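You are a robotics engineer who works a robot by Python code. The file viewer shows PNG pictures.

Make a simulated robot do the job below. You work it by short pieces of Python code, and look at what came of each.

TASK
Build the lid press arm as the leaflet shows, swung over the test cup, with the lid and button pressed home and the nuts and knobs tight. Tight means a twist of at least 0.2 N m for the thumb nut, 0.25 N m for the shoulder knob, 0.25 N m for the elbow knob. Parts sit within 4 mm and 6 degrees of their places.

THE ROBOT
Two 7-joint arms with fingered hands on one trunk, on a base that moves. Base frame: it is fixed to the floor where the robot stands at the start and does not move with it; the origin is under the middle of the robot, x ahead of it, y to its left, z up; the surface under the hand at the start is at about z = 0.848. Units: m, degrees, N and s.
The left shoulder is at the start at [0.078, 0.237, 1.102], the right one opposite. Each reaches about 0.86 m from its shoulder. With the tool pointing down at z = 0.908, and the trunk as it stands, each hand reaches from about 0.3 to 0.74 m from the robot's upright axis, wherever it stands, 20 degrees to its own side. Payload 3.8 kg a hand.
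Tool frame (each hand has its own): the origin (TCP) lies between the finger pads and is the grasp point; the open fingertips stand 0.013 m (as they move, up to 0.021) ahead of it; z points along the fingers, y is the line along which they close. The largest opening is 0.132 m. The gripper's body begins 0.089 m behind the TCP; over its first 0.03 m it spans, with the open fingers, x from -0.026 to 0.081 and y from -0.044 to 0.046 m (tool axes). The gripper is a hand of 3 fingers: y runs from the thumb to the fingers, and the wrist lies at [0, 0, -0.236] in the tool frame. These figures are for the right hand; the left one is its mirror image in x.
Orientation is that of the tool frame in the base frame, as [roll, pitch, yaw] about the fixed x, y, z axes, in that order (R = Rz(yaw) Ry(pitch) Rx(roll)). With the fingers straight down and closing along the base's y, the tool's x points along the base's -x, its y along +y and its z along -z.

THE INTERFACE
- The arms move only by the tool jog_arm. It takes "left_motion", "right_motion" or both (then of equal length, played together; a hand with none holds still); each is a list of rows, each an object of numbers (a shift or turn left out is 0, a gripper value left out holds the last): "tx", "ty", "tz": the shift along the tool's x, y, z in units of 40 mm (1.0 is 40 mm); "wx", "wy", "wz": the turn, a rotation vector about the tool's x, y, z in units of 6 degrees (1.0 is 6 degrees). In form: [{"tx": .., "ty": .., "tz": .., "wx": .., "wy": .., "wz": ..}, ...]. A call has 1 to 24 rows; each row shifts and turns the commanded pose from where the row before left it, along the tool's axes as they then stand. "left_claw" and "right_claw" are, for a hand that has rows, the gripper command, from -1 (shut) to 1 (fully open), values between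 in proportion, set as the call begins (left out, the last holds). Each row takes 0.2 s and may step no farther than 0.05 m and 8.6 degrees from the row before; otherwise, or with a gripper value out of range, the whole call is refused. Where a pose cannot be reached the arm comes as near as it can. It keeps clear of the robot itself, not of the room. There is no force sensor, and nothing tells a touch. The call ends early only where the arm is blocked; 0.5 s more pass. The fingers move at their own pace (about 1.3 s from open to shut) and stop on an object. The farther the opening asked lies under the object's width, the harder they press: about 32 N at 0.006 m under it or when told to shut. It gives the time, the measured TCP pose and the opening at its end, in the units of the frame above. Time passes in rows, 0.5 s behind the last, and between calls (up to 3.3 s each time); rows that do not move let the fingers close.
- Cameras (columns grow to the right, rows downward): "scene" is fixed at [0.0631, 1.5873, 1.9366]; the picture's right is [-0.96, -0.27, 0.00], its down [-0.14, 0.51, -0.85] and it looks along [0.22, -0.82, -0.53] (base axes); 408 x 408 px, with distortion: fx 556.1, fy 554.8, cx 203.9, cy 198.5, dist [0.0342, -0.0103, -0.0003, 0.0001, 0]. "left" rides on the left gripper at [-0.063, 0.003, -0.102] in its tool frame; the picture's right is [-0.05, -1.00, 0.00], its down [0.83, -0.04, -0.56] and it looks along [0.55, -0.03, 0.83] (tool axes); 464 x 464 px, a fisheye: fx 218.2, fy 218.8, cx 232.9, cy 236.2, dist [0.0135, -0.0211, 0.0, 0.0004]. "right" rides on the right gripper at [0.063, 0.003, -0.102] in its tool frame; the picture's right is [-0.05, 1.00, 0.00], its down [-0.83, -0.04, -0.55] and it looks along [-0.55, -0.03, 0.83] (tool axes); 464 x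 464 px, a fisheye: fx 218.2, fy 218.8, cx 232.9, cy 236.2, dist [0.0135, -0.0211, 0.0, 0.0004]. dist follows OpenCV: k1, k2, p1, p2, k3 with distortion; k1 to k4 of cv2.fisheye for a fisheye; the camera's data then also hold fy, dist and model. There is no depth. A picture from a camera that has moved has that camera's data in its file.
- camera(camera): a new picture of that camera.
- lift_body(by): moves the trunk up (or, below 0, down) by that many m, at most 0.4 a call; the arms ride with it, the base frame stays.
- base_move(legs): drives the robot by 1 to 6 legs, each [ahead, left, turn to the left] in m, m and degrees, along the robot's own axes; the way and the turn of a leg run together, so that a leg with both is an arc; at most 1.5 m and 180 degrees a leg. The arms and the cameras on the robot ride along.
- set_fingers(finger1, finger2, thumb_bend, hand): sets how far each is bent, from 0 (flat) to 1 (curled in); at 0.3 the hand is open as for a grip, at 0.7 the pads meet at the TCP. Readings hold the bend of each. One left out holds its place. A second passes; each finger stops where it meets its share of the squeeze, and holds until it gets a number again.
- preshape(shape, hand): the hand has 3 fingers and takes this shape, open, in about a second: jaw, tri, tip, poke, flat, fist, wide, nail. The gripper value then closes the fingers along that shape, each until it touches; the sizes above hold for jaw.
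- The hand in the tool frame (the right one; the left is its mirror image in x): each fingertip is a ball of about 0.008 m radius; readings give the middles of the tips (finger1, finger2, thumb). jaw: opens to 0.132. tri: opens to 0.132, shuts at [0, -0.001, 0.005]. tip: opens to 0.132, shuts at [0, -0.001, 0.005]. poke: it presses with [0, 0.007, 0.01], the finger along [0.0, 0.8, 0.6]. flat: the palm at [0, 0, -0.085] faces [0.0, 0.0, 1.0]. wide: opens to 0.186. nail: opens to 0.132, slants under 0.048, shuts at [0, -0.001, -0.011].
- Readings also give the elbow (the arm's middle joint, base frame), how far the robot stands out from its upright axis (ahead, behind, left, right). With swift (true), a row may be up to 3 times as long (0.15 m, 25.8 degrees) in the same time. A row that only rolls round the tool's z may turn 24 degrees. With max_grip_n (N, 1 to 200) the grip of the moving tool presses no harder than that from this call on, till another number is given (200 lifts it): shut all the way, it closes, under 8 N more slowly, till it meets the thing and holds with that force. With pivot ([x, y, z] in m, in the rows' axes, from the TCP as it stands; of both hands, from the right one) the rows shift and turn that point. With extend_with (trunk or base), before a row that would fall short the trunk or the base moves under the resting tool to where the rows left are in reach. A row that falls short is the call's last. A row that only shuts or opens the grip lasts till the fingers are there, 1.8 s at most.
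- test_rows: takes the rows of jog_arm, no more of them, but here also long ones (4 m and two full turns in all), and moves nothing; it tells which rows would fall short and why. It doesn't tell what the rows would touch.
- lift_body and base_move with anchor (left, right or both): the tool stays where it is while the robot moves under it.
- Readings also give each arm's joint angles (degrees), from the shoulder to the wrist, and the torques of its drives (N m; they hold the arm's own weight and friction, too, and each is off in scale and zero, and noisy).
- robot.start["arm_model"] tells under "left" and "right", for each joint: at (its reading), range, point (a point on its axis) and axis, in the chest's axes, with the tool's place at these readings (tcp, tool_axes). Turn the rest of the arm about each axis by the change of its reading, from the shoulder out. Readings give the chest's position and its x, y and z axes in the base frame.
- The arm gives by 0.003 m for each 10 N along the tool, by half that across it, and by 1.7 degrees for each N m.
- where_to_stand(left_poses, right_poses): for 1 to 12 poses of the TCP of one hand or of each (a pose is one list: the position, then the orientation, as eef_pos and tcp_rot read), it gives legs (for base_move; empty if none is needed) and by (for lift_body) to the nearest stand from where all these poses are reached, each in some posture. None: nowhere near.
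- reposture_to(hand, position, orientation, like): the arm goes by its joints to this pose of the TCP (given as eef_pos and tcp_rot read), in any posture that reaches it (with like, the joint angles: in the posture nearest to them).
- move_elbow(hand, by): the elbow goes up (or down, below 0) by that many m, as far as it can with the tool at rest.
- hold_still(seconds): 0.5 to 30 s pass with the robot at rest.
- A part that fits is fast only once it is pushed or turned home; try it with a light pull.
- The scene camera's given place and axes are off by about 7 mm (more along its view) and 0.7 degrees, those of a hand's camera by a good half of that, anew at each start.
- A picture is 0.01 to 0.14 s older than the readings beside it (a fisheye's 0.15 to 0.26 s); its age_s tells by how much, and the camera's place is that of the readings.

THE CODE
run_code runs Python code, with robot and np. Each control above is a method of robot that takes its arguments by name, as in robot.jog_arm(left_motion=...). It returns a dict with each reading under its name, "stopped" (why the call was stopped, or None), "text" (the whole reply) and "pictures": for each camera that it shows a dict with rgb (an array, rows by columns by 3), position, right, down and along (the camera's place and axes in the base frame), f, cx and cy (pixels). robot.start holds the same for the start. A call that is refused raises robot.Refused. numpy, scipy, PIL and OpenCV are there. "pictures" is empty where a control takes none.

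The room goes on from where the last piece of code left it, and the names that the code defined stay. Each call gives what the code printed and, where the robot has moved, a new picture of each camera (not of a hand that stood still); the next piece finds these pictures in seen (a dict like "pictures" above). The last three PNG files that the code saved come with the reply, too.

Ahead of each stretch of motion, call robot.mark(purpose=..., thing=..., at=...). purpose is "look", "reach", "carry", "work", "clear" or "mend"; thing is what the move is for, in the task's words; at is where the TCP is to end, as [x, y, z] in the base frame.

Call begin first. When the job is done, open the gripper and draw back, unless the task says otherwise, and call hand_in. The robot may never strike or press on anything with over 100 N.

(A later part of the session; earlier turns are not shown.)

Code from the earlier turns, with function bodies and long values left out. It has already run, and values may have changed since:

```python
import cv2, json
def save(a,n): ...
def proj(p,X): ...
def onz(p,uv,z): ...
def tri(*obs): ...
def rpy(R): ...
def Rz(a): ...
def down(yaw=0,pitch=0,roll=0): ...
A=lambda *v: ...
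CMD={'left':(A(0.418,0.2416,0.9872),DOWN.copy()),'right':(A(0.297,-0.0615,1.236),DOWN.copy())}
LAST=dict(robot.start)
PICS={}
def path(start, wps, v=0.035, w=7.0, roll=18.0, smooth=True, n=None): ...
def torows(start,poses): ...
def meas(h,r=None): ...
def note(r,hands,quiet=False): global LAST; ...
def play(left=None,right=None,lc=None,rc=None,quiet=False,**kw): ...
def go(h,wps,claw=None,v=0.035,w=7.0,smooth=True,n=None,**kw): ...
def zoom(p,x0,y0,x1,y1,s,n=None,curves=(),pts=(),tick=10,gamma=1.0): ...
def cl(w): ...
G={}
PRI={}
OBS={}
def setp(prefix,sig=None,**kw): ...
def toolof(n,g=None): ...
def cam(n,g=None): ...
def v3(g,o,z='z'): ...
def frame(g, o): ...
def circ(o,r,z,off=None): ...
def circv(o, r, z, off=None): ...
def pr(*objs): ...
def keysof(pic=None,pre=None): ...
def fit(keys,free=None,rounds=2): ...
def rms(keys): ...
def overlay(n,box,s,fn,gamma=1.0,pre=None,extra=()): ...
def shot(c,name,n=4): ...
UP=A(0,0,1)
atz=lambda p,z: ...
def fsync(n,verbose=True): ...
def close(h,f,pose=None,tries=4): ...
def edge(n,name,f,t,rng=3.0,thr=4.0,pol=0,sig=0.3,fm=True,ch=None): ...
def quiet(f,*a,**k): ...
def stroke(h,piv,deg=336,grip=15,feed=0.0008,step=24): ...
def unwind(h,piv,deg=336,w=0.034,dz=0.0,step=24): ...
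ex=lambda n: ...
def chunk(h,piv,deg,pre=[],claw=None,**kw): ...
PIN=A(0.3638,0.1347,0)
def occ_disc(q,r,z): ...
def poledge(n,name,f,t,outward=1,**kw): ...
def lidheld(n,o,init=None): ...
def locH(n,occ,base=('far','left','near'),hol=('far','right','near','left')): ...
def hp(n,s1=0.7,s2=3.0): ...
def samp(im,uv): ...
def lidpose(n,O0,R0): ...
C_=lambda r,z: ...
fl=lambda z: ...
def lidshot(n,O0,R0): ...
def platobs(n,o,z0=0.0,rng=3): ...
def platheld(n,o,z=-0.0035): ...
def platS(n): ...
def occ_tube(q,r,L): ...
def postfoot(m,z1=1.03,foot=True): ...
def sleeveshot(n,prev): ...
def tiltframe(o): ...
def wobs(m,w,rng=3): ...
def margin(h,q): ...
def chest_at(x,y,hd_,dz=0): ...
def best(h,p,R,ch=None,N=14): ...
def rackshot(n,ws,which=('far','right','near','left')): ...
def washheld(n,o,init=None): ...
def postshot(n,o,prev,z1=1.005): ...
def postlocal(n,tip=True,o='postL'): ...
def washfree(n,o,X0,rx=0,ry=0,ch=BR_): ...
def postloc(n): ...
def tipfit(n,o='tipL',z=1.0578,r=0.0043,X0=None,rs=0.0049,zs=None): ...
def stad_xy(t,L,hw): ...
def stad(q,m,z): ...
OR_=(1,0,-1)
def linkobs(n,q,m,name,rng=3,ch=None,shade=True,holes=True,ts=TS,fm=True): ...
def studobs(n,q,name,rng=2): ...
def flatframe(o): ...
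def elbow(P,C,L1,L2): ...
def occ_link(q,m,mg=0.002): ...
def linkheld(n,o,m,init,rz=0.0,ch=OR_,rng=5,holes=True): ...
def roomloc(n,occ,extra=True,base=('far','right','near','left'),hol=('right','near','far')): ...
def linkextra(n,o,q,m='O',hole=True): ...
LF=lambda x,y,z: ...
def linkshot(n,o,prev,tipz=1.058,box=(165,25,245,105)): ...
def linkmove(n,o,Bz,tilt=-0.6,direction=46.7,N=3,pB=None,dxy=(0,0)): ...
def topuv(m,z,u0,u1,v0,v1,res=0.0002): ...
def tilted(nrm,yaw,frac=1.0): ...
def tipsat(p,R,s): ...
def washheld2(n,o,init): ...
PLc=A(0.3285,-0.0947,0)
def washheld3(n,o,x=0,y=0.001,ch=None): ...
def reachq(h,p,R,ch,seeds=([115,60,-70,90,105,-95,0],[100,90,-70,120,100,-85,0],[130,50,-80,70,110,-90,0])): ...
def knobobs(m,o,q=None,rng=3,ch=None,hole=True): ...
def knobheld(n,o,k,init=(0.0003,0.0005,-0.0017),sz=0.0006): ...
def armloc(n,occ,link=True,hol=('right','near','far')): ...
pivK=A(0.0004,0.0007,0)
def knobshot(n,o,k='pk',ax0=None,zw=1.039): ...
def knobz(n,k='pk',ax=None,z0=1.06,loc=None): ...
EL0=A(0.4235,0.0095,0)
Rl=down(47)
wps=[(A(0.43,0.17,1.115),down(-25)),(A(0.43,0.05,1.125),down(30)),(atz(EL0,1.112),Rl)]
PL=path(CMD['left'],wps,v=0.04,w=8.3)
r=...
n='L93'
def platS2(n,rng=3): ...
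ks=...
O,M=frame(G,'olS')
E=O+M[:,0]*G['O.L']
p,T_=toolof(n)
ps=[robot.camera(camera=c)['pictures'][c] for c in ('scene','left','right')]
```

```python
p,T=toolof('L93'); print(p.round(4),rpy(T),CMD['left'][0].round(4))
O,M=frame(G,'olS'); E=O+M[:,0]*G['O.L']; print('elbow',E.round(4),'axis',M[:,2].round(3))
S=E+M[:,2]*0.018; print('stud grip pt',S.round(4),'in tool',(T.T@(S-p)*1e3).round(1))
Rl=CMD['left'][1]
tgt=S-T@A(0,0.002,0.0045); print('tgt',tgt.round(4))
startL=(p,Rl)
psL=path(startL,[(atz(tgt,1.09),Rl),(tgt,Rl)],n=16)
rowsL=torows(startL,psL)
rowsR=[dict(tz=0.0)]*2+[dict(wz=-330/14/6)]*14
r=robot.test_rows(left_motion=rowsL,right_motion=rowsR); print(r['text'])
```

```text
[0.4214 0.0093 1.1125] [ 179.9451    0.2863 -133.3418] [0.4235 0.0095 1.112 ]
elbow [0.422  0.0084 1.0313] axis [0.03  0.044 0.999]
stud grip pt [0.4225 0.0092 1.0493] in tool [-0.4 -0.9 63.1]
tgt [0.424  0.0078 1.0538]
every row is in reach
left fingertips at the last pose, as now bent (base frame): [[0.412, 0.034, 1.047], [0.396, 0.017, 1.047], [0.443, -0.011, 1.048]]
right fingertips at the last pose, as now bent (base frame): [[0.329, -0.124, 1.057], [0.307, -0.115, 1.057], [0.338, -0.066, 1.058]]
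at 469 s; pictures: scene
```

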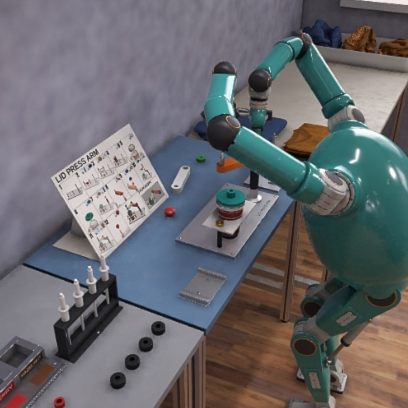

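```python
fsync('L93')
robot.mark(purpose='reach',thing='elbow stud of the orange link (to steady it) and shoulder knob',at=[float(v) for v in tgt])
r=robot.jog_arm(left_motion=rowsL,right_motion=rowsR,right_claw=float(cl(0.056)),pivot=[float(pivK[0]),float(pivK[1]),0.0])
CMD['left']=psL[-1]
p,R=CMD['right']; pv=A(pivK[0],pivK[1],0); c_=p+R@pv; R=R@Rz(-330); CMD['right']=(c_-R@pv,R)
note(r,['left','right']); print(r['stopped'])
shot('left','L94'); 
zoom(PICS['L94'],150,130,330,330,5,'a.png')
```

```text
sync L93 true-cmd [-2.07 -0.17  0.46] [ 0.25 -0.16 -0.34]
left t=472.6 pos [0.4223 0.0073 1.0536] err mm [-1.7 -0.5 -0.2] rot err [ 0.3 -0.1 -0.3] w 0.0365 q [137.8, 52.0, -82.1, 101.1, -61.8, 91.5, 40.5] tau [15.04, 2.75, 5.3, -2.53, 0.0, -0.09, 0.02]
right t=472.6 pos [ 0.3283 -0.0935  1.0635] err mm [ 0.8 -0.1  1.3] rot err [ 0.   0.3 -0.6] w 0.0557 q [122.5, 55.0, -54.9, 119.4, 117.7, -104.6, -156.5] tau [11.64, 3.75, 5.91, -2.07, -0.03, -0.02, -0.03]
None
at 473 s; pictures: scene, right, left, a.png
```

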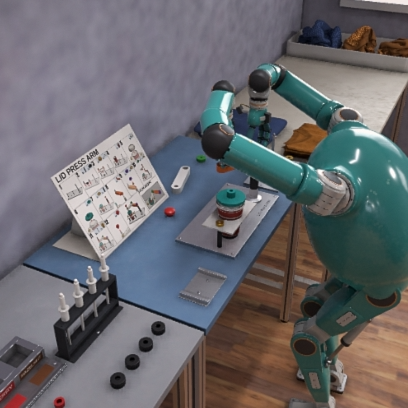

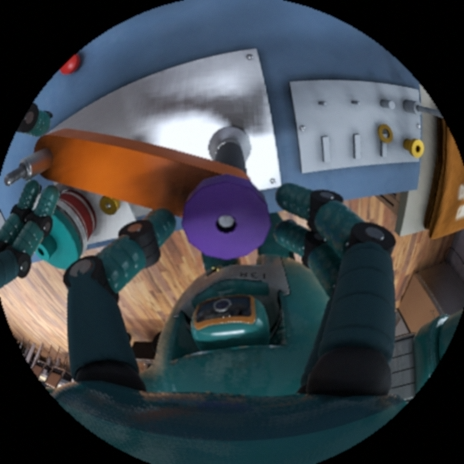

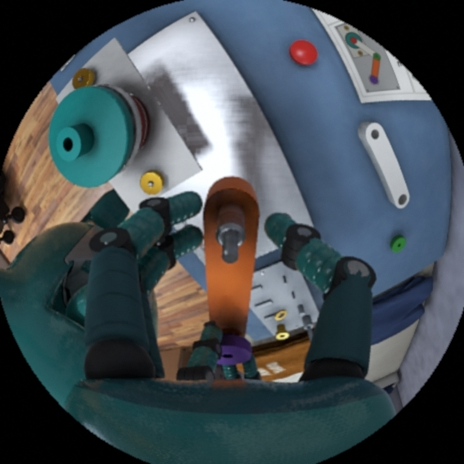

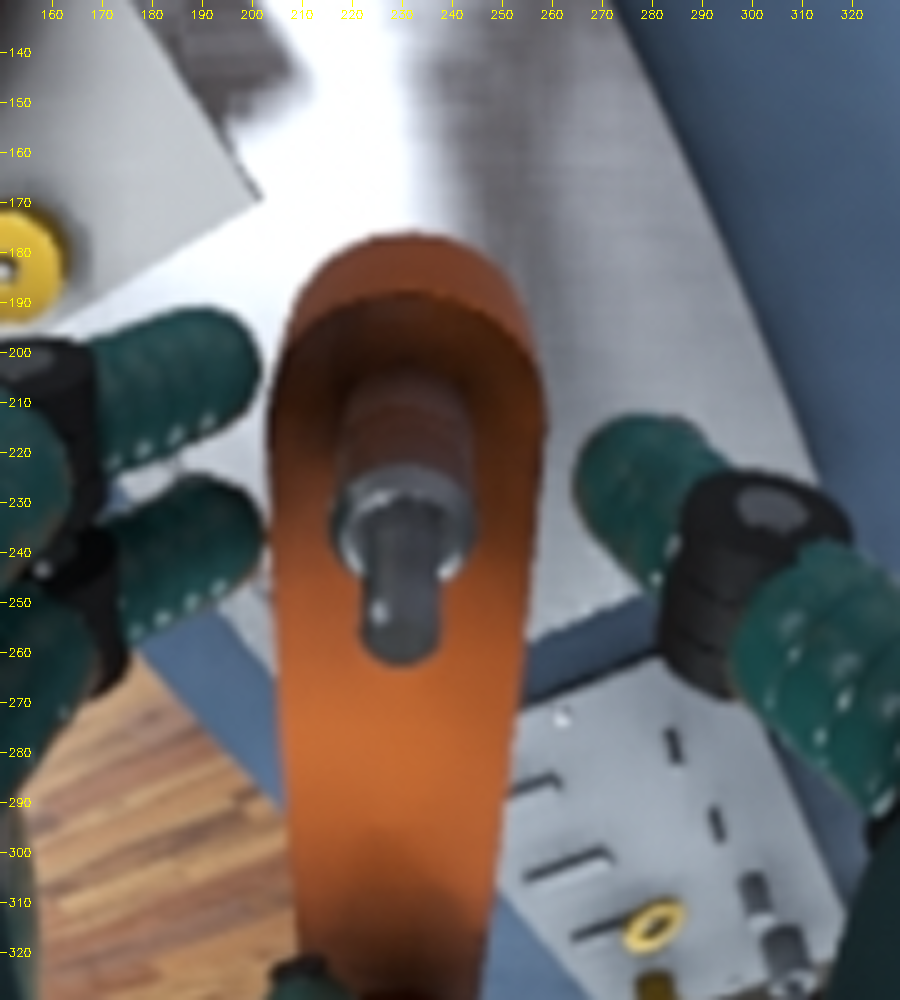

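```python
shot('right','R94')
tl=[A(*t) for t in LAST['left_fingertips']] if np.ndim(LAST['left_fingertips'])==2 else None
print(LAST['left_fingertips'])
armloc('L94',[],hol=('right','far'))
p,T=toolof('L94'); print(p.round(4),rpy(T),CMD['left'][0].round(4))
O,M=frame(G,'olS'); E=O+M[:,0]*G['O.L']; S=E+M[:,2]*0.018; print('stud grip pt',S.round(4),'in tool',(T.T@(S-p)*1e3).round(1))
overlay('L94',(170,150,300,300),6,'a.png')
zoom(PICS['R94'],0,100,110,220,8,'b.png')
```

```text
[[-0.0125, 0.0266, 0.0063], [0.0118, 0.0258, 0.0062], [-0.0007, -0.0271, 0.0036]]
Traceback (most recent call last):
  File "code162", line 19, in roomloc
    addrect(n,'base',base,t=np.linspace(0.01,0.99,60),rng=3.5); PICS[n]['occ']=occ; addrect(n,'holS',hol,rng=3.5,t=np.linspace(0.01,0.99,50)); addrect(n,'rack',('far','left'),rng=3.5)
                                                                                                                                               ~~~~~~~^^^^^^^^^^^^^^^^^^^^^^^^^^^^^^^^^
  File "code19", line 7, in addrect
    for e in which: edge(n,o+'_'+e,rect(o)[e],T if t is None else t,rng=rng,thr=8)
                    ~~~~^^^^^^^^^^^^^^^^^^^^^^^^^^^^^^^^^^^^^^^^^^^^^^^^^^^^^^^^^^
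  File "code43", line 6, in edge
    if len(t): t=t[~oc(c,f(G,c,t))]
                    ~~^^^^^^^^^^^^
  File "code162", line 5, in oc
    s=(zz-a[2])/(b[:,2]-a[2]); p=a+(b-a)*s[:,None]; dx=p[:,0]-np.clip(p[:,0],0,G[m+'.L']); hid|=(s>0)&(s<1)&(np.hypot(dx,p[:,1])<G[m+'.hw']+mg)
                 ~^^^^^
IndexError: index 2 is out of bounds for axis 1 with size 1
at 473 s; pictures: none, as the robot has not moved
```

```python
import types,dis
used={}
for nm,f in list(globals().items()):
    if isinstance(f,types.FunctionType) and f.__code__.co_filename.startswith('code'):
        def walk(co):
            for ins in dis.get_instructions(co):
                if ins.opname=='LOAD_GLOBAL': used.setdefault(ins.argval,set()).add(nm)
            for c in co.co_consts:
                if isinstance(c,types.CodeType): walk(c)
        walk(f.__code__)
print({k:sorted(v)[:4] for k,v in used.items() if k in globals() and not isinstance(globals()[k],(types.FunctionType,types.ModuleType,type)) })
print([ (k,OBS[k]['t0'][:3],len(OBS[k]['t0'])) for k in OBS if k[1].startswith('rack')][-4:])
```

```text
{'DOWN': ['down', 'heldframe', 'inhand'], 'LAST': ['basepose', 'chest', 'knobshot', 'knobz'], 'CMD': ['after_base', 'aim', 'chunk', 'close'], 'LOG': ['note'], 'robot': ['close', 'now', 'play', 'rows_run'], 'PICS': ['addtips', 'aim', 'armloc', 'cam'], 'CAMT': ['cam', 'heldnut', 'now', 'simcam'], 'q': ['LF'], 'G': ['OCH', 'addtips', 'armloc', 'cam'], 'SD': ['pr', 'solve'], 'PRI': ['armloc', 'loosen', 'setp', 'solve'], 'PSIG': ['regpic'], 'FR': ['flatframe', 'frame', 'heldframe', 'heldplate'], 'OBS': ['armloc', 'copyobs', 'edge', 'f'], 'TL': ['tube'], 'SETTLED': ['close', 'settle', 'step_twist'], 'T': ['addrect', 'heldplate'], 'UP': ['tilted', 'upright'], 'Rr': ['tt'], 'Lsp': ['tt'], 'O_':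 ['box'], 'M_': ['box'], 'HO': ['heldplate'], 'EX': ['UV', 'topuv', 'uv2'], 'EY': ['UV', 'topuv', 'uv2'], 'b': ['W'], 'hd': ['W'], 'ZST': ['nutcheck', 'nutcheck2', 'nutpos'], 'AM': ['FK', 'IK', 'margin', 'sols'], 'BR_': ['nutR', 'tipfit', 'washheld', 'wobs'], 'LP': ['lidpose'], 'c': ['C_'], 'O2': ['C_'], 't': ['C_'], 'R2': ['C_'], 'CUP': ['fl'], 'Rn': ['fl'], 'tl': ['fl'], 'Rraw': ['fl'], 'SL': ['sleeveshot'], 'POST': ['postlocal', 'postshot', 'sleeveshot'], 'PLc': ['armloc', 'postloc', 'tipfit'], 'TIP': ['linkshot'], 'off73': ['linkmove'], 'CH': ['knobheld', 'knobobs', 'knobz'], 'OR_': ['armloc'], 'pivK': ['knobshot'], 'PK0': ['knobshot', 'knobz']}
[(('R92', 'rack_far'), array([0.04  , 0.0636, 0.0872]), 40), (('R92', 'rack_left'), array([0.04  , 0.0636, 0.0872]), 40), (('L93', 'rack_far'), array([0.04  , 0.0636, 0.0872]), 40), (('L93', 'rack_left'), array([0.3703, 0.3938, 0.4174]), 26)]
at 473 s; pictures: none, as the robot has not moved
```

```python
T=np.linspace(0.04,0.96,40)
armloc('L94',[],hol=('right','far'))
p,T_=toolof('L94'); print(p.round(4),rpy(T_),CMD['left'][0].round(4))
O,M=frame(G,'olS'); E=O+M[:,0]*G['O.L']; S=E+M[:,2]*0.018; print('stud grip pt',S.round(4),'in tool',(T_.T@(S-p)*1e3).round(1))
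overlay('L94',(170,150,300,300),6,'a.png')
zoom(PICS['R94'],0,100,110,220,8,'b.png')
```

```text
L94/base_far 58 0.24; L94/base_right 16 0.30; L94/base_near 5 0.45; L94/base_left 31 0.09; L94/holS_right 32 0.46; L94/holS_far 41 0.78; L94/rack_far 21 0.17; L94/rack_left 17 0.45
L94/olS_t 35 0.65; L94/olS_b 10 0.34; L94/olS_n 8 0.70; L94/olS_sb 15 1.10; L94/olS_s1 5 1.14; L94/olS_s-1 7 0.45
olS x=327.3(0.1) y=-95.1(0.2) z=1038.3(0.4) a=833.1(1.3) rx=2.2(3.5) ry=8.5(3.7)
dir 47.74 elbow [0.422  0.0091 1.0371]
[0.4233 0.0086 1.054 ] [ 179.9547    0.2772 -133.3753] [0.424  0.0078 1.0538]
stud grip pt [0.4221 0.0092 1.0551] in tool [ 0.4  1.3 -1.1]
at 473 s; pictures: a.png, b.png
```

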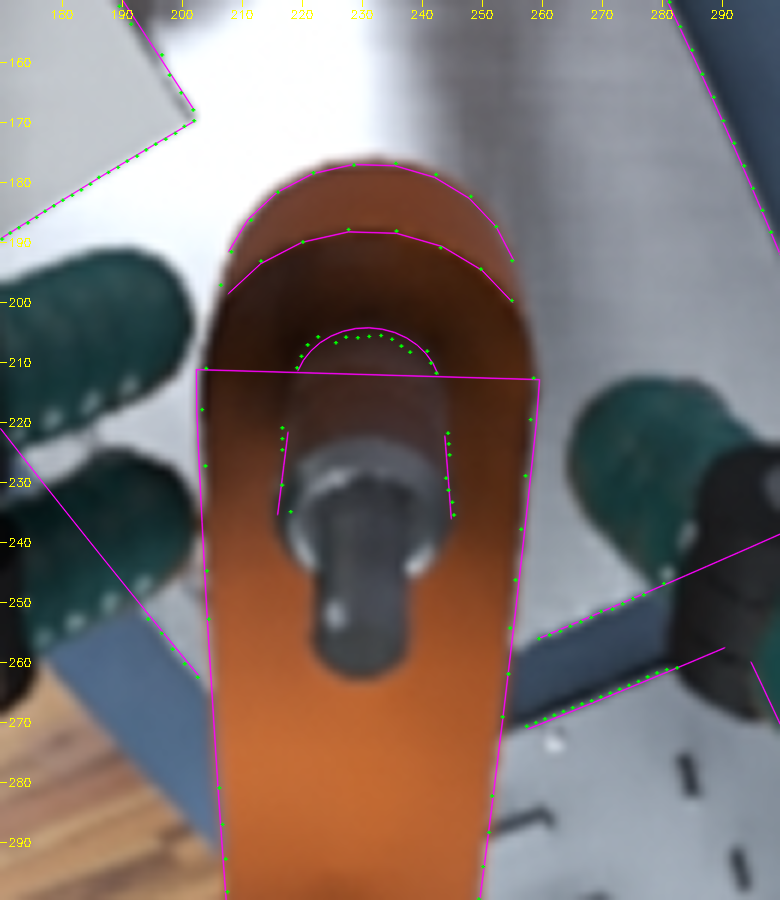

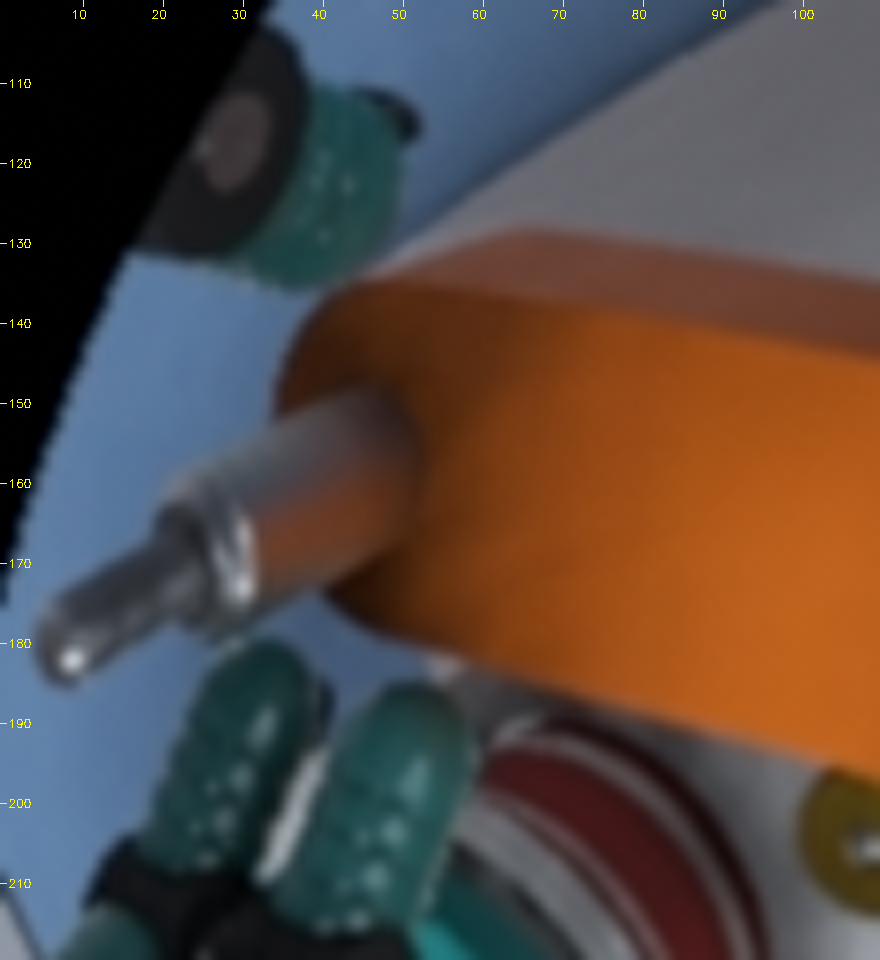

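```python
oc=[occ_disc('kz92',G['pk.r']+0.003,1.064),occ_disc('kz92',G['pk.r']+0.003,1.051)]
quiet(armloc,'R94',oc,link=False); rms([k for k in keysof('R94')]); pr('pR94')
PICS['R94']['occ']=oc
for r_ in (5,2):
    linkobs('R94','olS','O','olS',rng=r_,ch=OR_,holes=False); fit(keysof('R94','olS')+keysof('L94','olS'),free=['olS.'],rounds=2)
rms(keysof('R94','olS')+keysof('L94','olS')); pr('olS'); O,M=frame(G,'olS'); E=O+M[:,0]*G['O.L']; print('dir %.2f'%np.degrees(G['olS.a']),'elbow',E.round(4))
print(tri((cam('L94'),(229.7,254.5)),(cam('R94'),(9.3,180.3))))
overlay('R94',(0,100,240,260),4,'b.png')
print(toolof('R94')[0].round(4),CMD['right'][0].round(4))
```

```text
R94/base_far 51 0.13; R94/base_right 58 0.17; R94/base_near 6 0.29; R94/holS_right 17 0.21; R94/holS_near 24 0.77; R94/rack_far 37 0.07; R94/rack_left 40 0.12
pR94 tx=-0.0(0.3) ty=-1.1(0.3) tz=0.0(0.2) rx=-0.7(1.2) ry=0.5(1.3) rz=-0.6(0.4)
R94/olS_t 20 0.70; R94/olS_b 21 0.55; R94/olS_n 16 0.81; L94/olS_t 34 0.86; L94/olS_b 10 0.51; L94/olS_n 8 0.50; L94/olS_sb 14 1.03; L94/olS_s1 6 0.46; L94/olS_s-1 7 1.10
olS x=326.9(0.1) y=-94.3(0.1) z=1040.8(0.2) a=828.5(0.9) rx=0.3(2.6) ry=20.8(2.1)
dir 47.47 elbow [0.4221 0.0094 1.0379]
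(array([0.4218, 0.0101, 1.0781]), array([0.0009, 0.0009]))
[ 0.3275 -0.0937  1.0627] [ 0.3275 -0.0934  1.0622]
at 473 s; pictures: b.png
```

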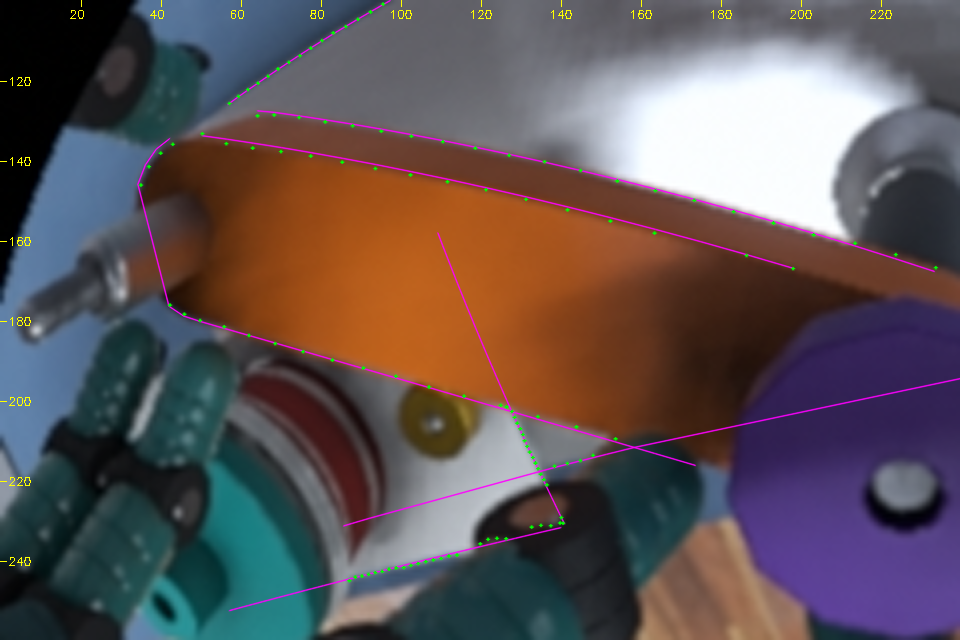

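```python
pr('platS','cupS','wl')
```

```text
platS x=362.4(0.1) y=134.3(0.1) dz=148.8(0.1)
cupS x=363.1(0.1) y=134.7(0.3) z=976.3(0.6) r=42.3(0.2) bx=-1.1(0.2) by=-1.3(0.2)
wl x=618.2(0.1) y=-89.9(0.1) z=863.5(0.0) a=-1526.9(0.8)
at 473 s; pictures: none, as the robot has not moved
```

```python
old=(G['platS.x'],G['platS.y'],G['platS.dz'])
platS2('L94',3); fit(keysof('L94','platS'),free=['platS.x','platS.y'],rounds=3); rms(keysof('L94','platS')); pr('platS','plat')
overlay('L94',(30,70,170,210),6,'a.png')
PH=A(G['platS.x'],G['platS.y']); print('dist',np.linalg.norm(PH-A(0.422,0.0091)))
print([k for k in OBS if k[1].startswith('platS_h') and k[1]=='platS_h'])
```

```text
L94/platS_h 24 0.71; L94/platS_ht 12 0.22; L94/platS_hb 12 0.92; L94/platS_o 23 0.49
platS x=361.6(0.1) y=134.4(0.1) dz=148.8(0.1)
plat x=509.7(0.1) y=420.3(0.0) r=46.8(0.1) z=847.4(0.2) rh=14.5(0.1) zh=869.3(0.1) ri=5.6(0.0)
dist 0.13916143995209612
[('L70', 'platS_h'), ('L86', 'platS_h'), ('L93', 'platS_h'), ('L94', 'platS_h')]
at 473 s; pictures: a.png
```

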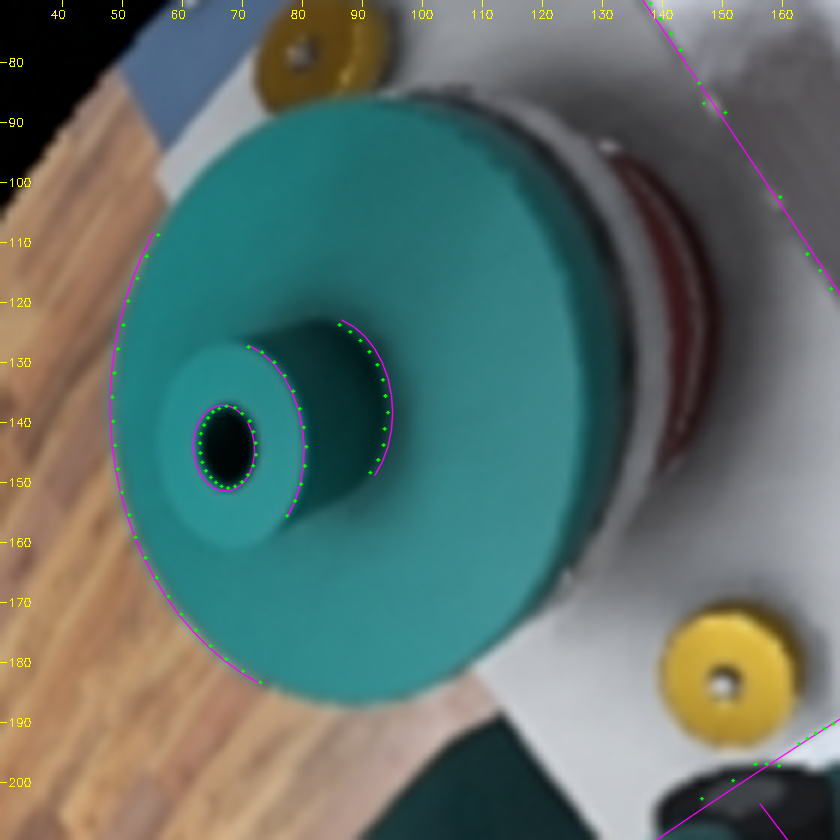

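```python
ks=[k for k in OBS if k[1].startswith('platS')]
print(sorted({k[0] for k in ks})); 
for n in ('L70','L86','L93','L94'): print(n,cam(n)['position'].round(3))
PRI['platS.dz']=(0.149,0.004)
fit(ks,free=['platS.'],rounds=2); rms(ks); pr('platS')
ob=[]
for n in ('L70','L86','L93','L94'):
    m=OBS[(n,'platS_h')]['m'].astype(np.float32); 
    if len(m)>6:
        el=cv2.fitEllipse(m); ob.append((cam(n),el[0])); print(n,np.round(el[0],2),np.round(el[1],1))
print(tri(*ob)); print(tri(*ob[1:]))
for n,o_ in zip(('L70','L86','L93','L94'),ob): print(n,onz(*o_,1.018).round(4),onz(*o_,1.021).round(4))
```

```text
['L70', 'L86', 'L93', 'L94']
L70 [0.376 0.071 1.162]
L86 [0.487 0.099 1.184]
L93 [0.465 0.059 1.218]
L94 [0.466 0.058 1.16 ]
L70/platS_h 17 1.18; L70/platS_ht 5 0.88; L70/platS_hb 6 1.05; L70/platS_o 13 0.62; L86/platS_h 24 0.71; L86/platS_ht 12 0.23; L86/platS_hb 10 1.00; L86/platS_o 16 0.45; L93/platS_h 24 0.58; L93/platS_ht 12 0.15; L93/platS_hb 12 0.70; L93/platS_o 23 0.45; L94/platS_h 24 0.51; L94/platS_ht 12 0.31; L94/platS_hb 12 1.26; L94/platS_o 23 0.26
platS x=361.8(0.1) y=134.5(0.1) dz=148.4(0.1)
L70 [233.19 199.01] [14.3 15.6]
L86 [334.58 215.05] [ 8.8 11.2]
L93 [105.34 129.72] [ 8.7 10.4]
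L94 [ 67.48 143.96] [ 9.3 13.5]
(array([0.3631, 0.1337, 1.0188]), array([0.0003, 0.0005, 0.0002, 0.0004]))
(array([0.3617, 0.1345, 1.0168]), array([0.0002, 0.0001, 0.0003]))
L70 [0.3633 0.1339 1.018 ] [0.3636 0.1326 1.021 ]
L86 [0.3627 0.1344 1.018 ] [0.365  0.1337 1.021 ]
L93 [0.3624 0.134  1.018 ] [0.364  0.1329 1.021 ]
L94 [0.3622 0.1339 1.018 ] [0.3644 0.1323 1.021 ]
at 473 s; pictures: none, as the robot has not moved
```

```python
G['platS.x'],G['platS.y']=0.3628,0.1340
fsync('L94')
p0,Rl=CMD['left']
robot.mark(purpose='reach',thing='elbow stud of the orange link',at=[float(v) for v in p0])
r=close('left',6)
pt=p0+A(0.0028*np.cos(np.radians(-43)),0.0028*np.sin(np.radians(-43)),0.0015)
robot.mark(purpose='work',thing='orange link (swing it to its place and hold it)',at=[float(v) for v in pt])
r=go('left',[(pt,Rl)],n=2)
shot('left','L95'); shot('right','R95')
armloc('L95',[],hol=('right','far'))
p,T_=toolof('L95'); print(p.round(4),rpy(T_),CMD['left'][0].round(4))
overlay('L95',(170,150,300,300),6,'a.png')
```

```text
sync L94 true-cmd [-0.66  0.74  0.22] [ 0.23 -0.16 -0.38]
left t=474.9 pos [0.4219 0.0087 1.052 ] err mm [-1.4  0.1 -2. ] rot err [ 0.4 -0.1 -0.3] w 0.0136 q [137.7, 52.0, -82.1, 101.2, -61.9, 91.5, 40.4] tau [14.5, 2.52, 4.8, -2.29, -0.07, -0.11, 0.07]
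tips [[-0.0123, 0.0148, 0.0061], [0.0122, 0.0163, 0.006], [0.0013, -0.0175, 0.0054]]
left t=475.7 pos [0.4245 0.0055 1.0538] err mm [-0.9 -1.2 -1.7] rot err [ 0.4 -0.1 -0.5] w 0.014 q [137.8, 51.5, -82.1, 100.3, -61.9, 91.8, 40.0] tau [15.75, 2.6, 5.58, -2.48, -0.04, -0.37, 0.08]
L95/base_far 60 0.27; L95/base_right 9 0.23; L95/base_left 31 0.06; L95/holS_right 45 0.11; L95/holS_far 42 0.78; L95/rack_left 12 0.54
L95/olS_t 29 0.62; L95/olS_b 5 0.90; L95/olS_n 6 0.16; L95/olS_sb 15 0.94; L95/olS_s1 4 1.57; L95/olS_s-1 8 0.68
olS x=327.2(0.2) y=-96.3(0.2) z=1039.0(0.4) a=784.9(1.5) rx=41.6(5.4) ry=27.3(4.4)
dir 44.97 elbow [0.4267 0.0032 1.0351]
[0.4259 0.0067 1.0546] [ 179.7938    0.2378 -133.4922] [0.4254 0.0067 1.0555]
at 476 s; pictures: scene, left, a.png
```

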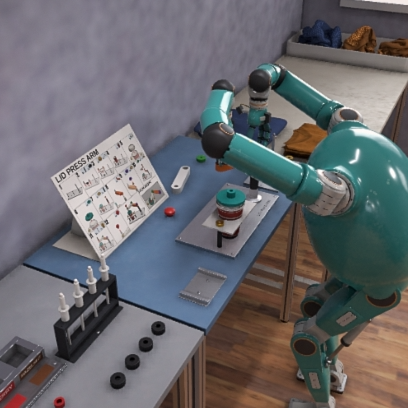

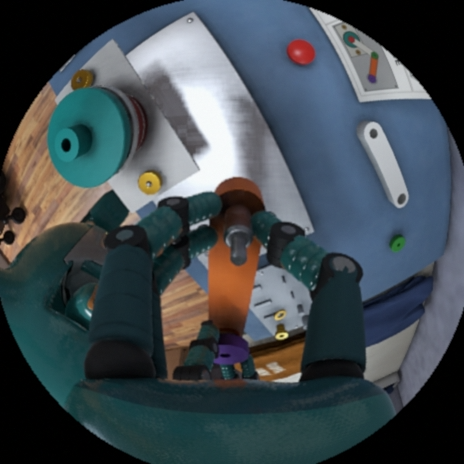

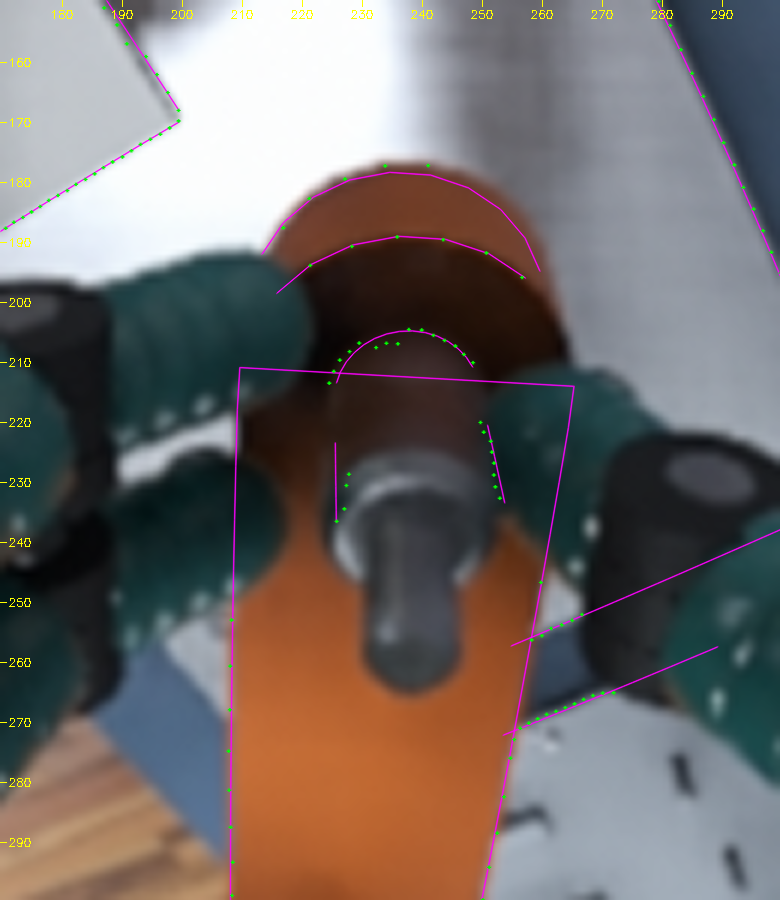

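```python
a=zoom(PICS['R94'],0,100,90,220,7); b=zoom(PICS['R95'],0,100,90,220,7); save(np.hstack([a,b]),'a.png')
quiet(armloc,'R95',oc,link=False)
print(tri((cam('L95'),(238.2,257.0)),(cam('R95'),(9.3,176.3))))
p,T_=toolof('L95'); print([ (p+T_@A(*t)).round(4) for t in LAST['left_fingertips']], LAST['left_fingertips'], {k:LAST[k] for k in LAST if 'left' in k})
tp=[p+T_@A(*t) for t in LAST['left_fingertips']]
def ballc(n,C,r=0.008):
    c=cam(n)['position']; d=C-c; d/=np.linalg.norm(d); e1=np.cross(d,UP); e1/=np.linalg.norm(e1); e2=np.cross(d,e1); t=np.linspace(0,2*np.pi,40)
    return proj(cam(n),C+r*(np.outer(np.cos(t),e1)+np.outer(np.sin(t),e2)))
zoom(PICS['L95'],170,150,300,300,6,'b.png',[ballc('L95',C) for C in tp])
```

```text
(array([0.425 , 0.0051, 1.079 ]), array([0.0027, 0.0027]))
[array([0.4236, 0.0258, 1.0486]), array([0.405 , 0.0097, 1.0489]), array([ 0.4377, -0.0063,  1.0492])] [[-0.0123, 0.0148, 0.0061], [0.0122, 0.0172, 0.0058], [0.0013, -0.0175, 0.0054]] {'left_eef_pos': [0.4245, 0.0054, 1.054], 'left_tcp_rot': [179.8, 0.3, -133.5], 'left_width': 0.0141, 'left_shape': 'jaw', 'left_bend': [0.65, 0.64, 0.65], 'left_fingertips': [[-0.0123, 0.0148, 0.0061], [0.0122, 0.0172, 0.0058], [0.0013, -0.0175, 0.0054]], 'left_joint angles': [137.8, 51.5, -82.1, 100.3, -61.9, 91.8, 40.0], 'left_joint torques': [15.14, 3.21, 5.41, -2.57, -0.02, -0.36, 0.21], 'left_elbow': [0.3673, 0.2954, 1.2658], 'trunk travel left (down, up)': [-0.399, 0.083]}
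at 476 s; pictures: a.png, b.png
```

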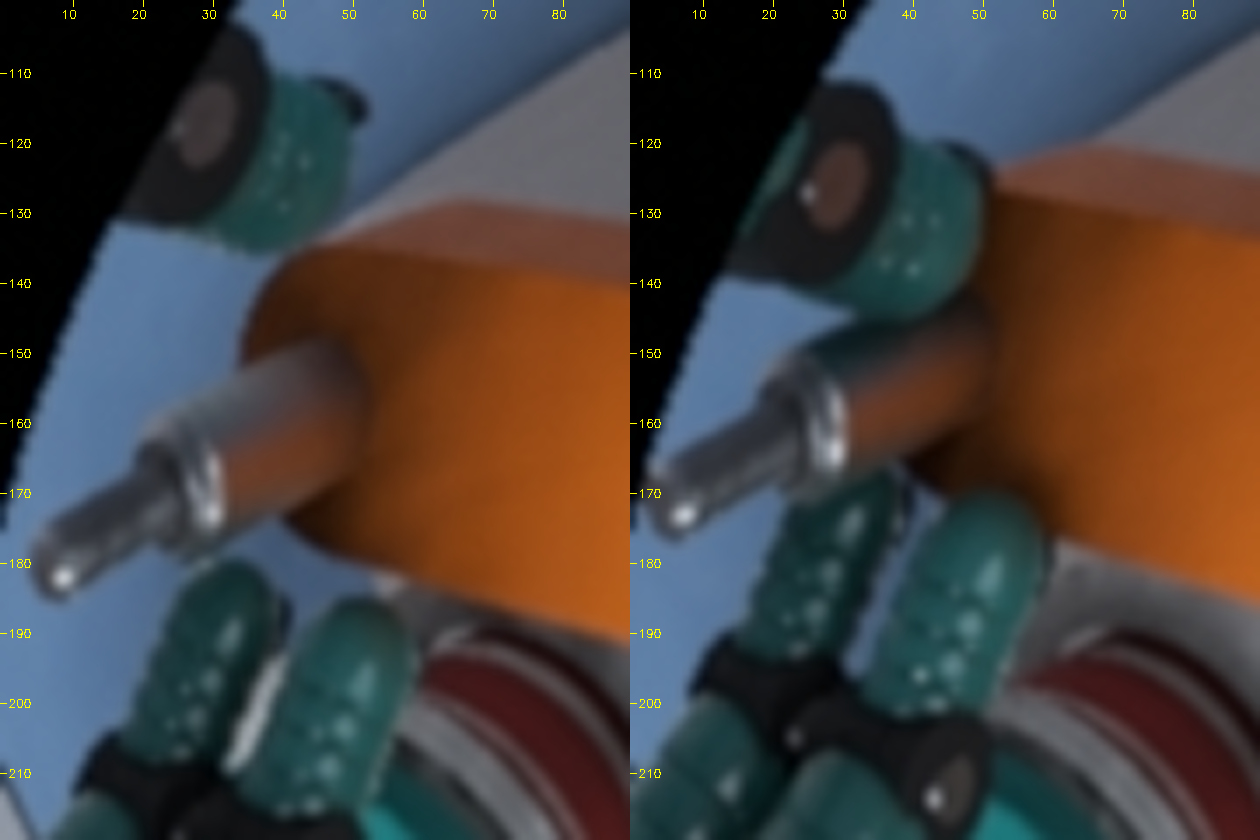

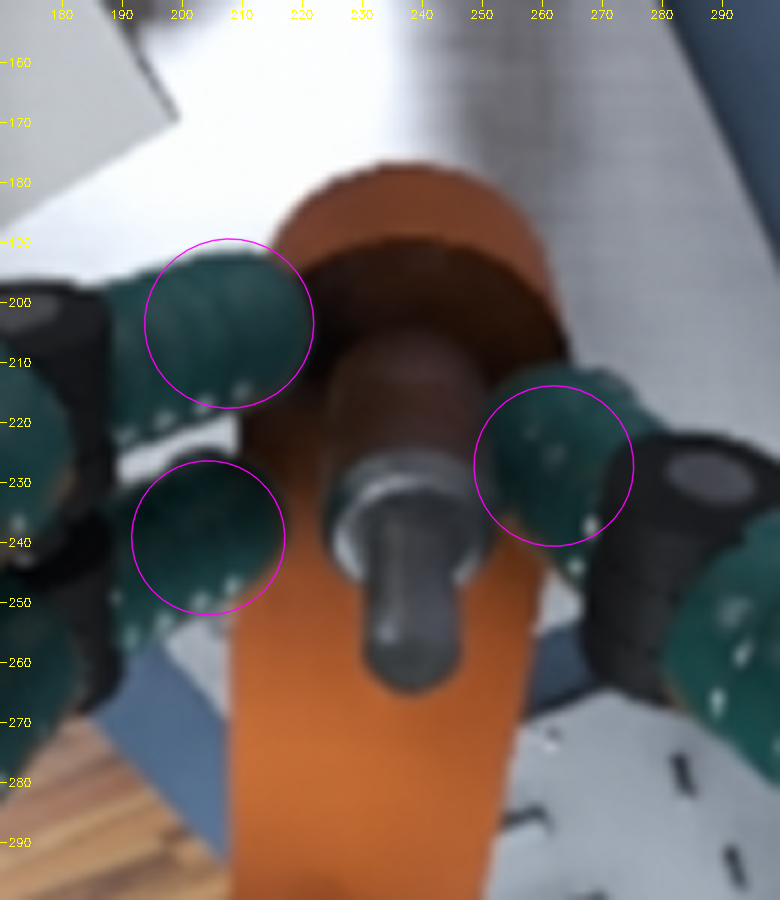

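```python
def armjoint(nl,nr,oc):
    quiet(armloc,nl,[],hol=('right','far')); quiet(armloc,nr,oc,link=False); PICS[nr]['occ']=oc
    ks=lambda:keysof(nr,'olS')+[k for k in keysof(nl,'olS') if not k[1].startswith('olS_s')]
    for r_ in (5,2):
        linkobs(nr,'olS','O','olS',rng=r_,ch=OR_,holes=False); fit(ks(),free=['olS.'],rounds=2)
    rms(ks()); pr('olS'); O,M=frame(G,'olS'); E=O+M[:,0]*G['O.L']; print('dir %.2f'%np.degrees(G['olS.a']),'elbow',E.round(4),'mid',(E-M[:,2]*0.011).round(4),'tip',(E+M[:,2]*0.0405).round(4)); return E,M
E,M=armjoint('L95','R95',oc)
print(tri((cam('L95'),(238.2,257.0)),(cam('R95'),(9.0,171.3))))
overlay('R95',(0,100,240,260),4,'b.png')
```

```text
R95/olS_t 15 0.37; R95/olS_b 21 0.41; R95/olS_n 1 1.12; L95/olS_t 23 0.49; L95/olS_b 9 0.64; L95/olS_n 7 0.78
olS x=328.3(0.1) y=-94.6(0.1) z=1039.2(0.2) a=779.0(1.0) rx=62.9(5.2) ry=-7.8(2.4)
dir 44.63 elbow [0.4285 0.0043 1.0403] mid [0.428  0.0049 1.0294] tip [0.43   0.0023 1.0807]
(array([0.4263, 0.0044, 1.0786]), array([0.0012, 0.0012]))
at 476 s; pictures: b.png
```

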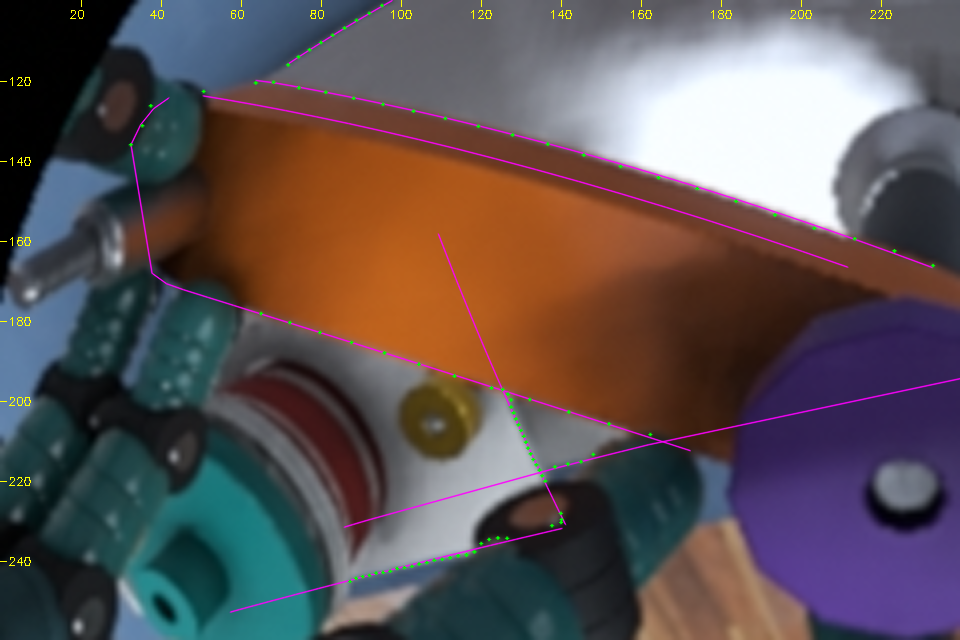

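```python
p0,Rl=CMD['left']; pt=p0+0.0044*A(np.cos(np.radians(136)),np.sin(np.radians(136)),0)
robot.mark(purpose='mend',thing='orange link (swing back to its place)',at=[float(v) for v in pt])
r=go('left',[(pt,Rl)],n=2)
shot('left','L96'); shot('right','R96')
quiet(armloc,'L96',[],link=False,hol=('right','far')); quiet(armloc,'R96',oc,link=False)
def dome(nl,nr,X0):
    setp('tipD',x=(X0[0],0.005),y=(X0[1],0.005),z=(X0[2],0.005),r=(0.0039,0.0001))
    def f(g,c,t):
        C=v3(g,'tipD'); d=C-c; d=d/np.linalg.norm(d); e1=UP-d*(UP@d); e1/=np.linalg.norm(e1); e2=np.cross(d,e1); a=np.radians(t)
        return C+g['tipD.r']*(np.outer(np.cos(a),e1)+np.outer(np.sin(a),e2))
    for k in [k for k in OBS if k[1].startswith('tipD')]: del OBS[k]
    for r_ in (4,2):
        for n in (nl,nr): edge(n,'tipD_s',f,np.arange(-95,96,10.),rng=r_,fm=False)
        fit(keysof(nl,'tipD')+keysof(nr,'tipD'),free=['tipD.'],rounds=2)
    rms(keysof(nl,'tipD')+keysof(nr,'tipD')); pr('tipD'); return v3(G,'tipD')
D94=dome('L94','R94',(0.4218,0.0101,1.078)); D95=dome('L95','R95',(0.4263,0.0044,1.078)); D96=dome('L96','R96',(0.4236,0.0078,1.078))
a=overlay('L96',(190,190,280,280),7,None,pre='tipD'); b=overlay('R96',(0,120,90,210),7,None,pre='tipD'); save(np.hstack([a,b]),'a.png')
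print((D96-D94)*1e3, LAST['left_fingertips'])
```

```text
left t=477.1 pos [0.4225 0.0101 1.0536] err mm [ 0.3  0.4 -1.9] rot err [ 0.3 -0.1 -0.3] w 0.014 q [137.9, 52.1, -81.9, 101.3, -61.8, 91.7, 40.6] tau [15.77, 3.2, 5.12, -2.02, 0.04, -0.07, 0.05]
L94/tipD_s 20 0.15; R94/tipD_s 6 0.46
tipD x=421.8(0.2) y=8.9(0.2) z=1076.8(0.4) r=3.9(0.1)
L95/tipD_s 20 0.15; R95/tipD_s 2 0.27
tipD x=427.0(0.4) y=3.5(0.5) z=1077.8(0.8) r=4.0(0.1)
L96/tipD_s 20 0.16; R96/tipD_s 4 0.54
tipD x=423.8(0.3) y=5.9(0.4) z=1077.9(0.6) r=4.0(0.1)
[ 1.9239 -3.0377  1.0981] [[-0.0123, 0.0148, 0.0061], [0.0122, 0.0162, 0.0059], [0.0013, -0.0175, 0.0054]]
at 478 s; pictures: scene, a.png
```

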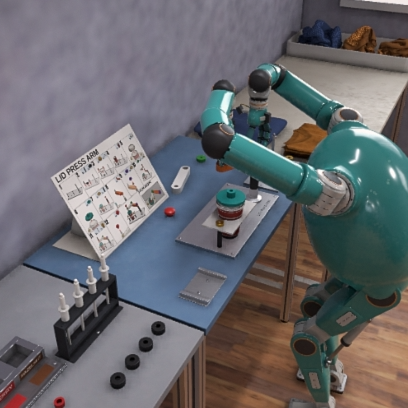

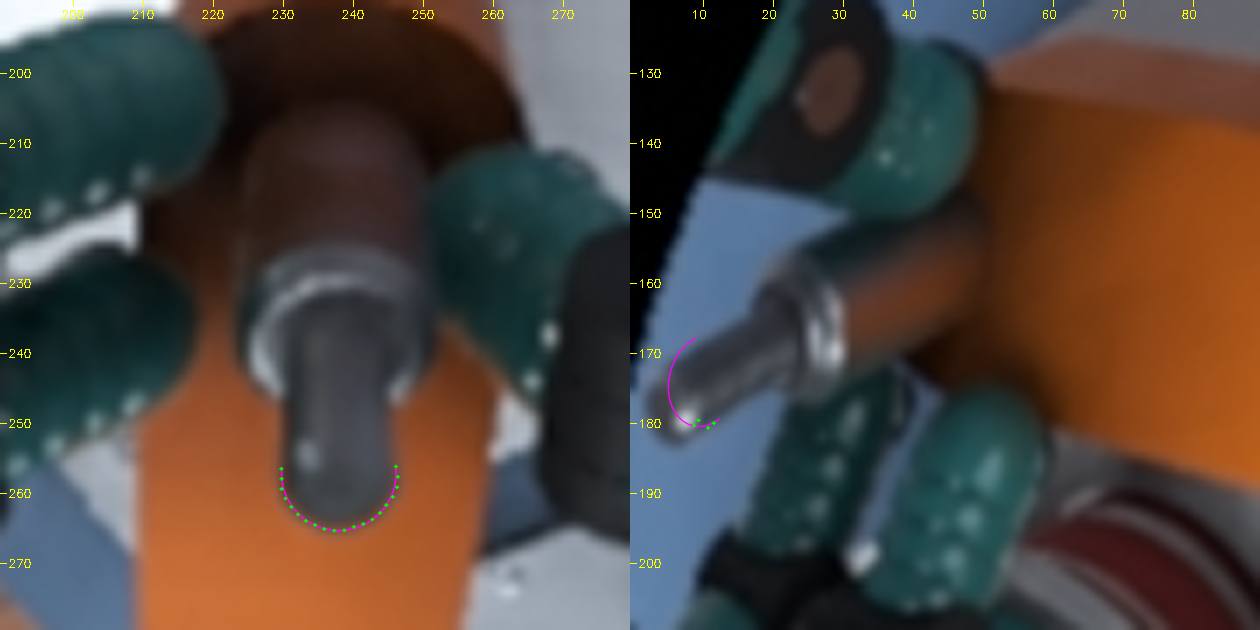

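```python
r=robot.test_rows(right_motion=[dict(wz=330/14/6)]*14); print(r['text'])
if 'every row is in reach' in r['text']:
    robot.mark(purpose='work',thing='purple shoulder knob (screw it down)',at=[float(v) for v in CMD['right'][0]])
    r=stroke('right',pivK,330,grip=12,feed=0.0013)
    knobz('R97',z0=1.063)
    print(LAST['left_joint torques'],LAST['left_fingertips'],meas('left')[0])
```

```text
every row is in reach
right fingertips at the last pose, as now bent (base frame): [[0.346, -0.127, 1.057], [0.323, -0.131, 1.057], [0.322, -0.057, 1.058]]
stroke t=482.3 tau [-0.16, -0.1, 0.04] w 0.0406 err [ 0.5  0.2 -0.6] rot [-0.1  0.2 -0.8] q7 157.8 cmd z 1.0609
R97 tcp [ 0.3276 -0.0939  1.0611] true-cmd [ 0.5 -0.3  0.2] knob top 1.0630 in tool [ 0.4 -0.2 -1.8] link dir 46.41 [9.86, 2.03, 5.0, -3.79, -0.13, -0.09, -0.06]
[15.06, 3.32, 5.26, -2.4, -0.09, -0.15, 0.05] [[-0.0123, 0.0148, 0.0061], [0.0122, 0.0162, 0.0059], [0.0013, -0.0175, 0.0054]] [0.4224 0.0103 1.0531]
at 483 s; pictures: scene, right, a.png
```

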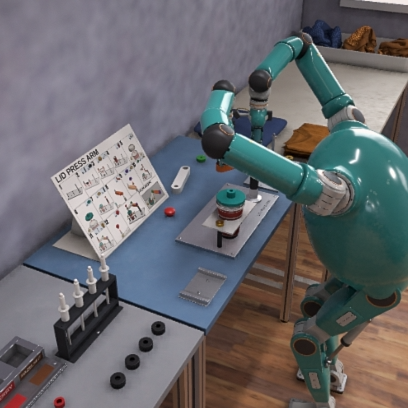

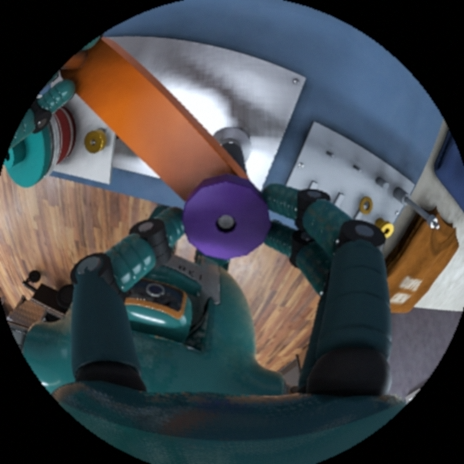

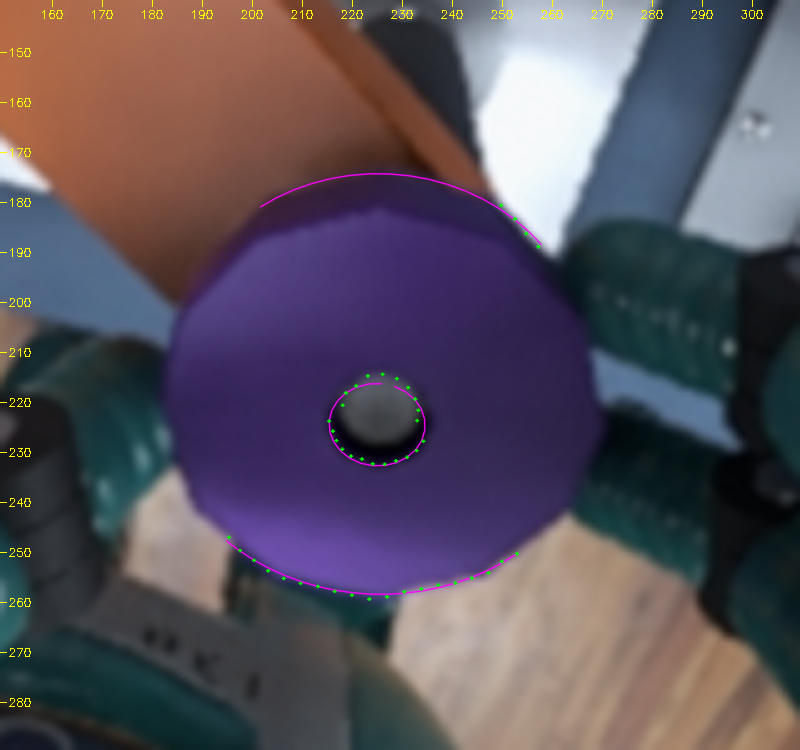

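```python
def cycle(h,piv,w,grip=12,dz=0.0,feed=0.0013,parts=(165,165),lim=0.13):
    tot=sum(parts); unwind(h,piv,tot,w=w,dz=dz)
    for i,d in enumerate(parts):
        pre=([dict(tz=0.0)]*2 if i==0 else [dict(tz=feed/(len(parts)-1)/0.04)] if feed else [])
        r=chunk(h,piv,d,pre,-1 if i==0 else None,**(dict(max_grip_n=grip) if i==0 else {}))
        if r['stopped'] or abs(r[h+'_joint torques'][6])>lim: return True
    return False
hit=cycle('right',pivK,0.056)
knobz('R98',z0=1.0616); print(hit,LAST['left_joint torques'],LAST['left_fingertips'],meas('left')[0])
```

```text
chunk 165 t=490.4 tau [2.81, 0.54, -0.01] w 0.0348 err [ 6.1 -0.4  3.3] rot [ 0.2 -0.2 -1.3] q7 -2.5
chunk 165 t=492.6 tau [0.8, -1.02, 0.18] w 0.0358 err [2.3 1.9 3.8] rot [ 0.5 -0.   0.8] q7 156.7
R98 tcp [ 0.3329 -0.0924  1.0617] true-cmd [5.8 1.2 2.1] knob top 1.0638 in tool [-3.8  0.9 -2.1] link dir 46.50 [8.7, 0.21, 4.0, 0.91, 2.53, -1.33, 0.05]
True [12.18, 0.7, 2.87, 0.41, -0.44, 0.81, -0.35] [[-0.0121, 0.0015, 0.0023], [0.0115, 0.0064, 0.0028], [-0.0006, -0.0034, 0.001]] [0.4221 0.0083 1.0565]
at 495 s; pictures: scene, right, left, a.png
```

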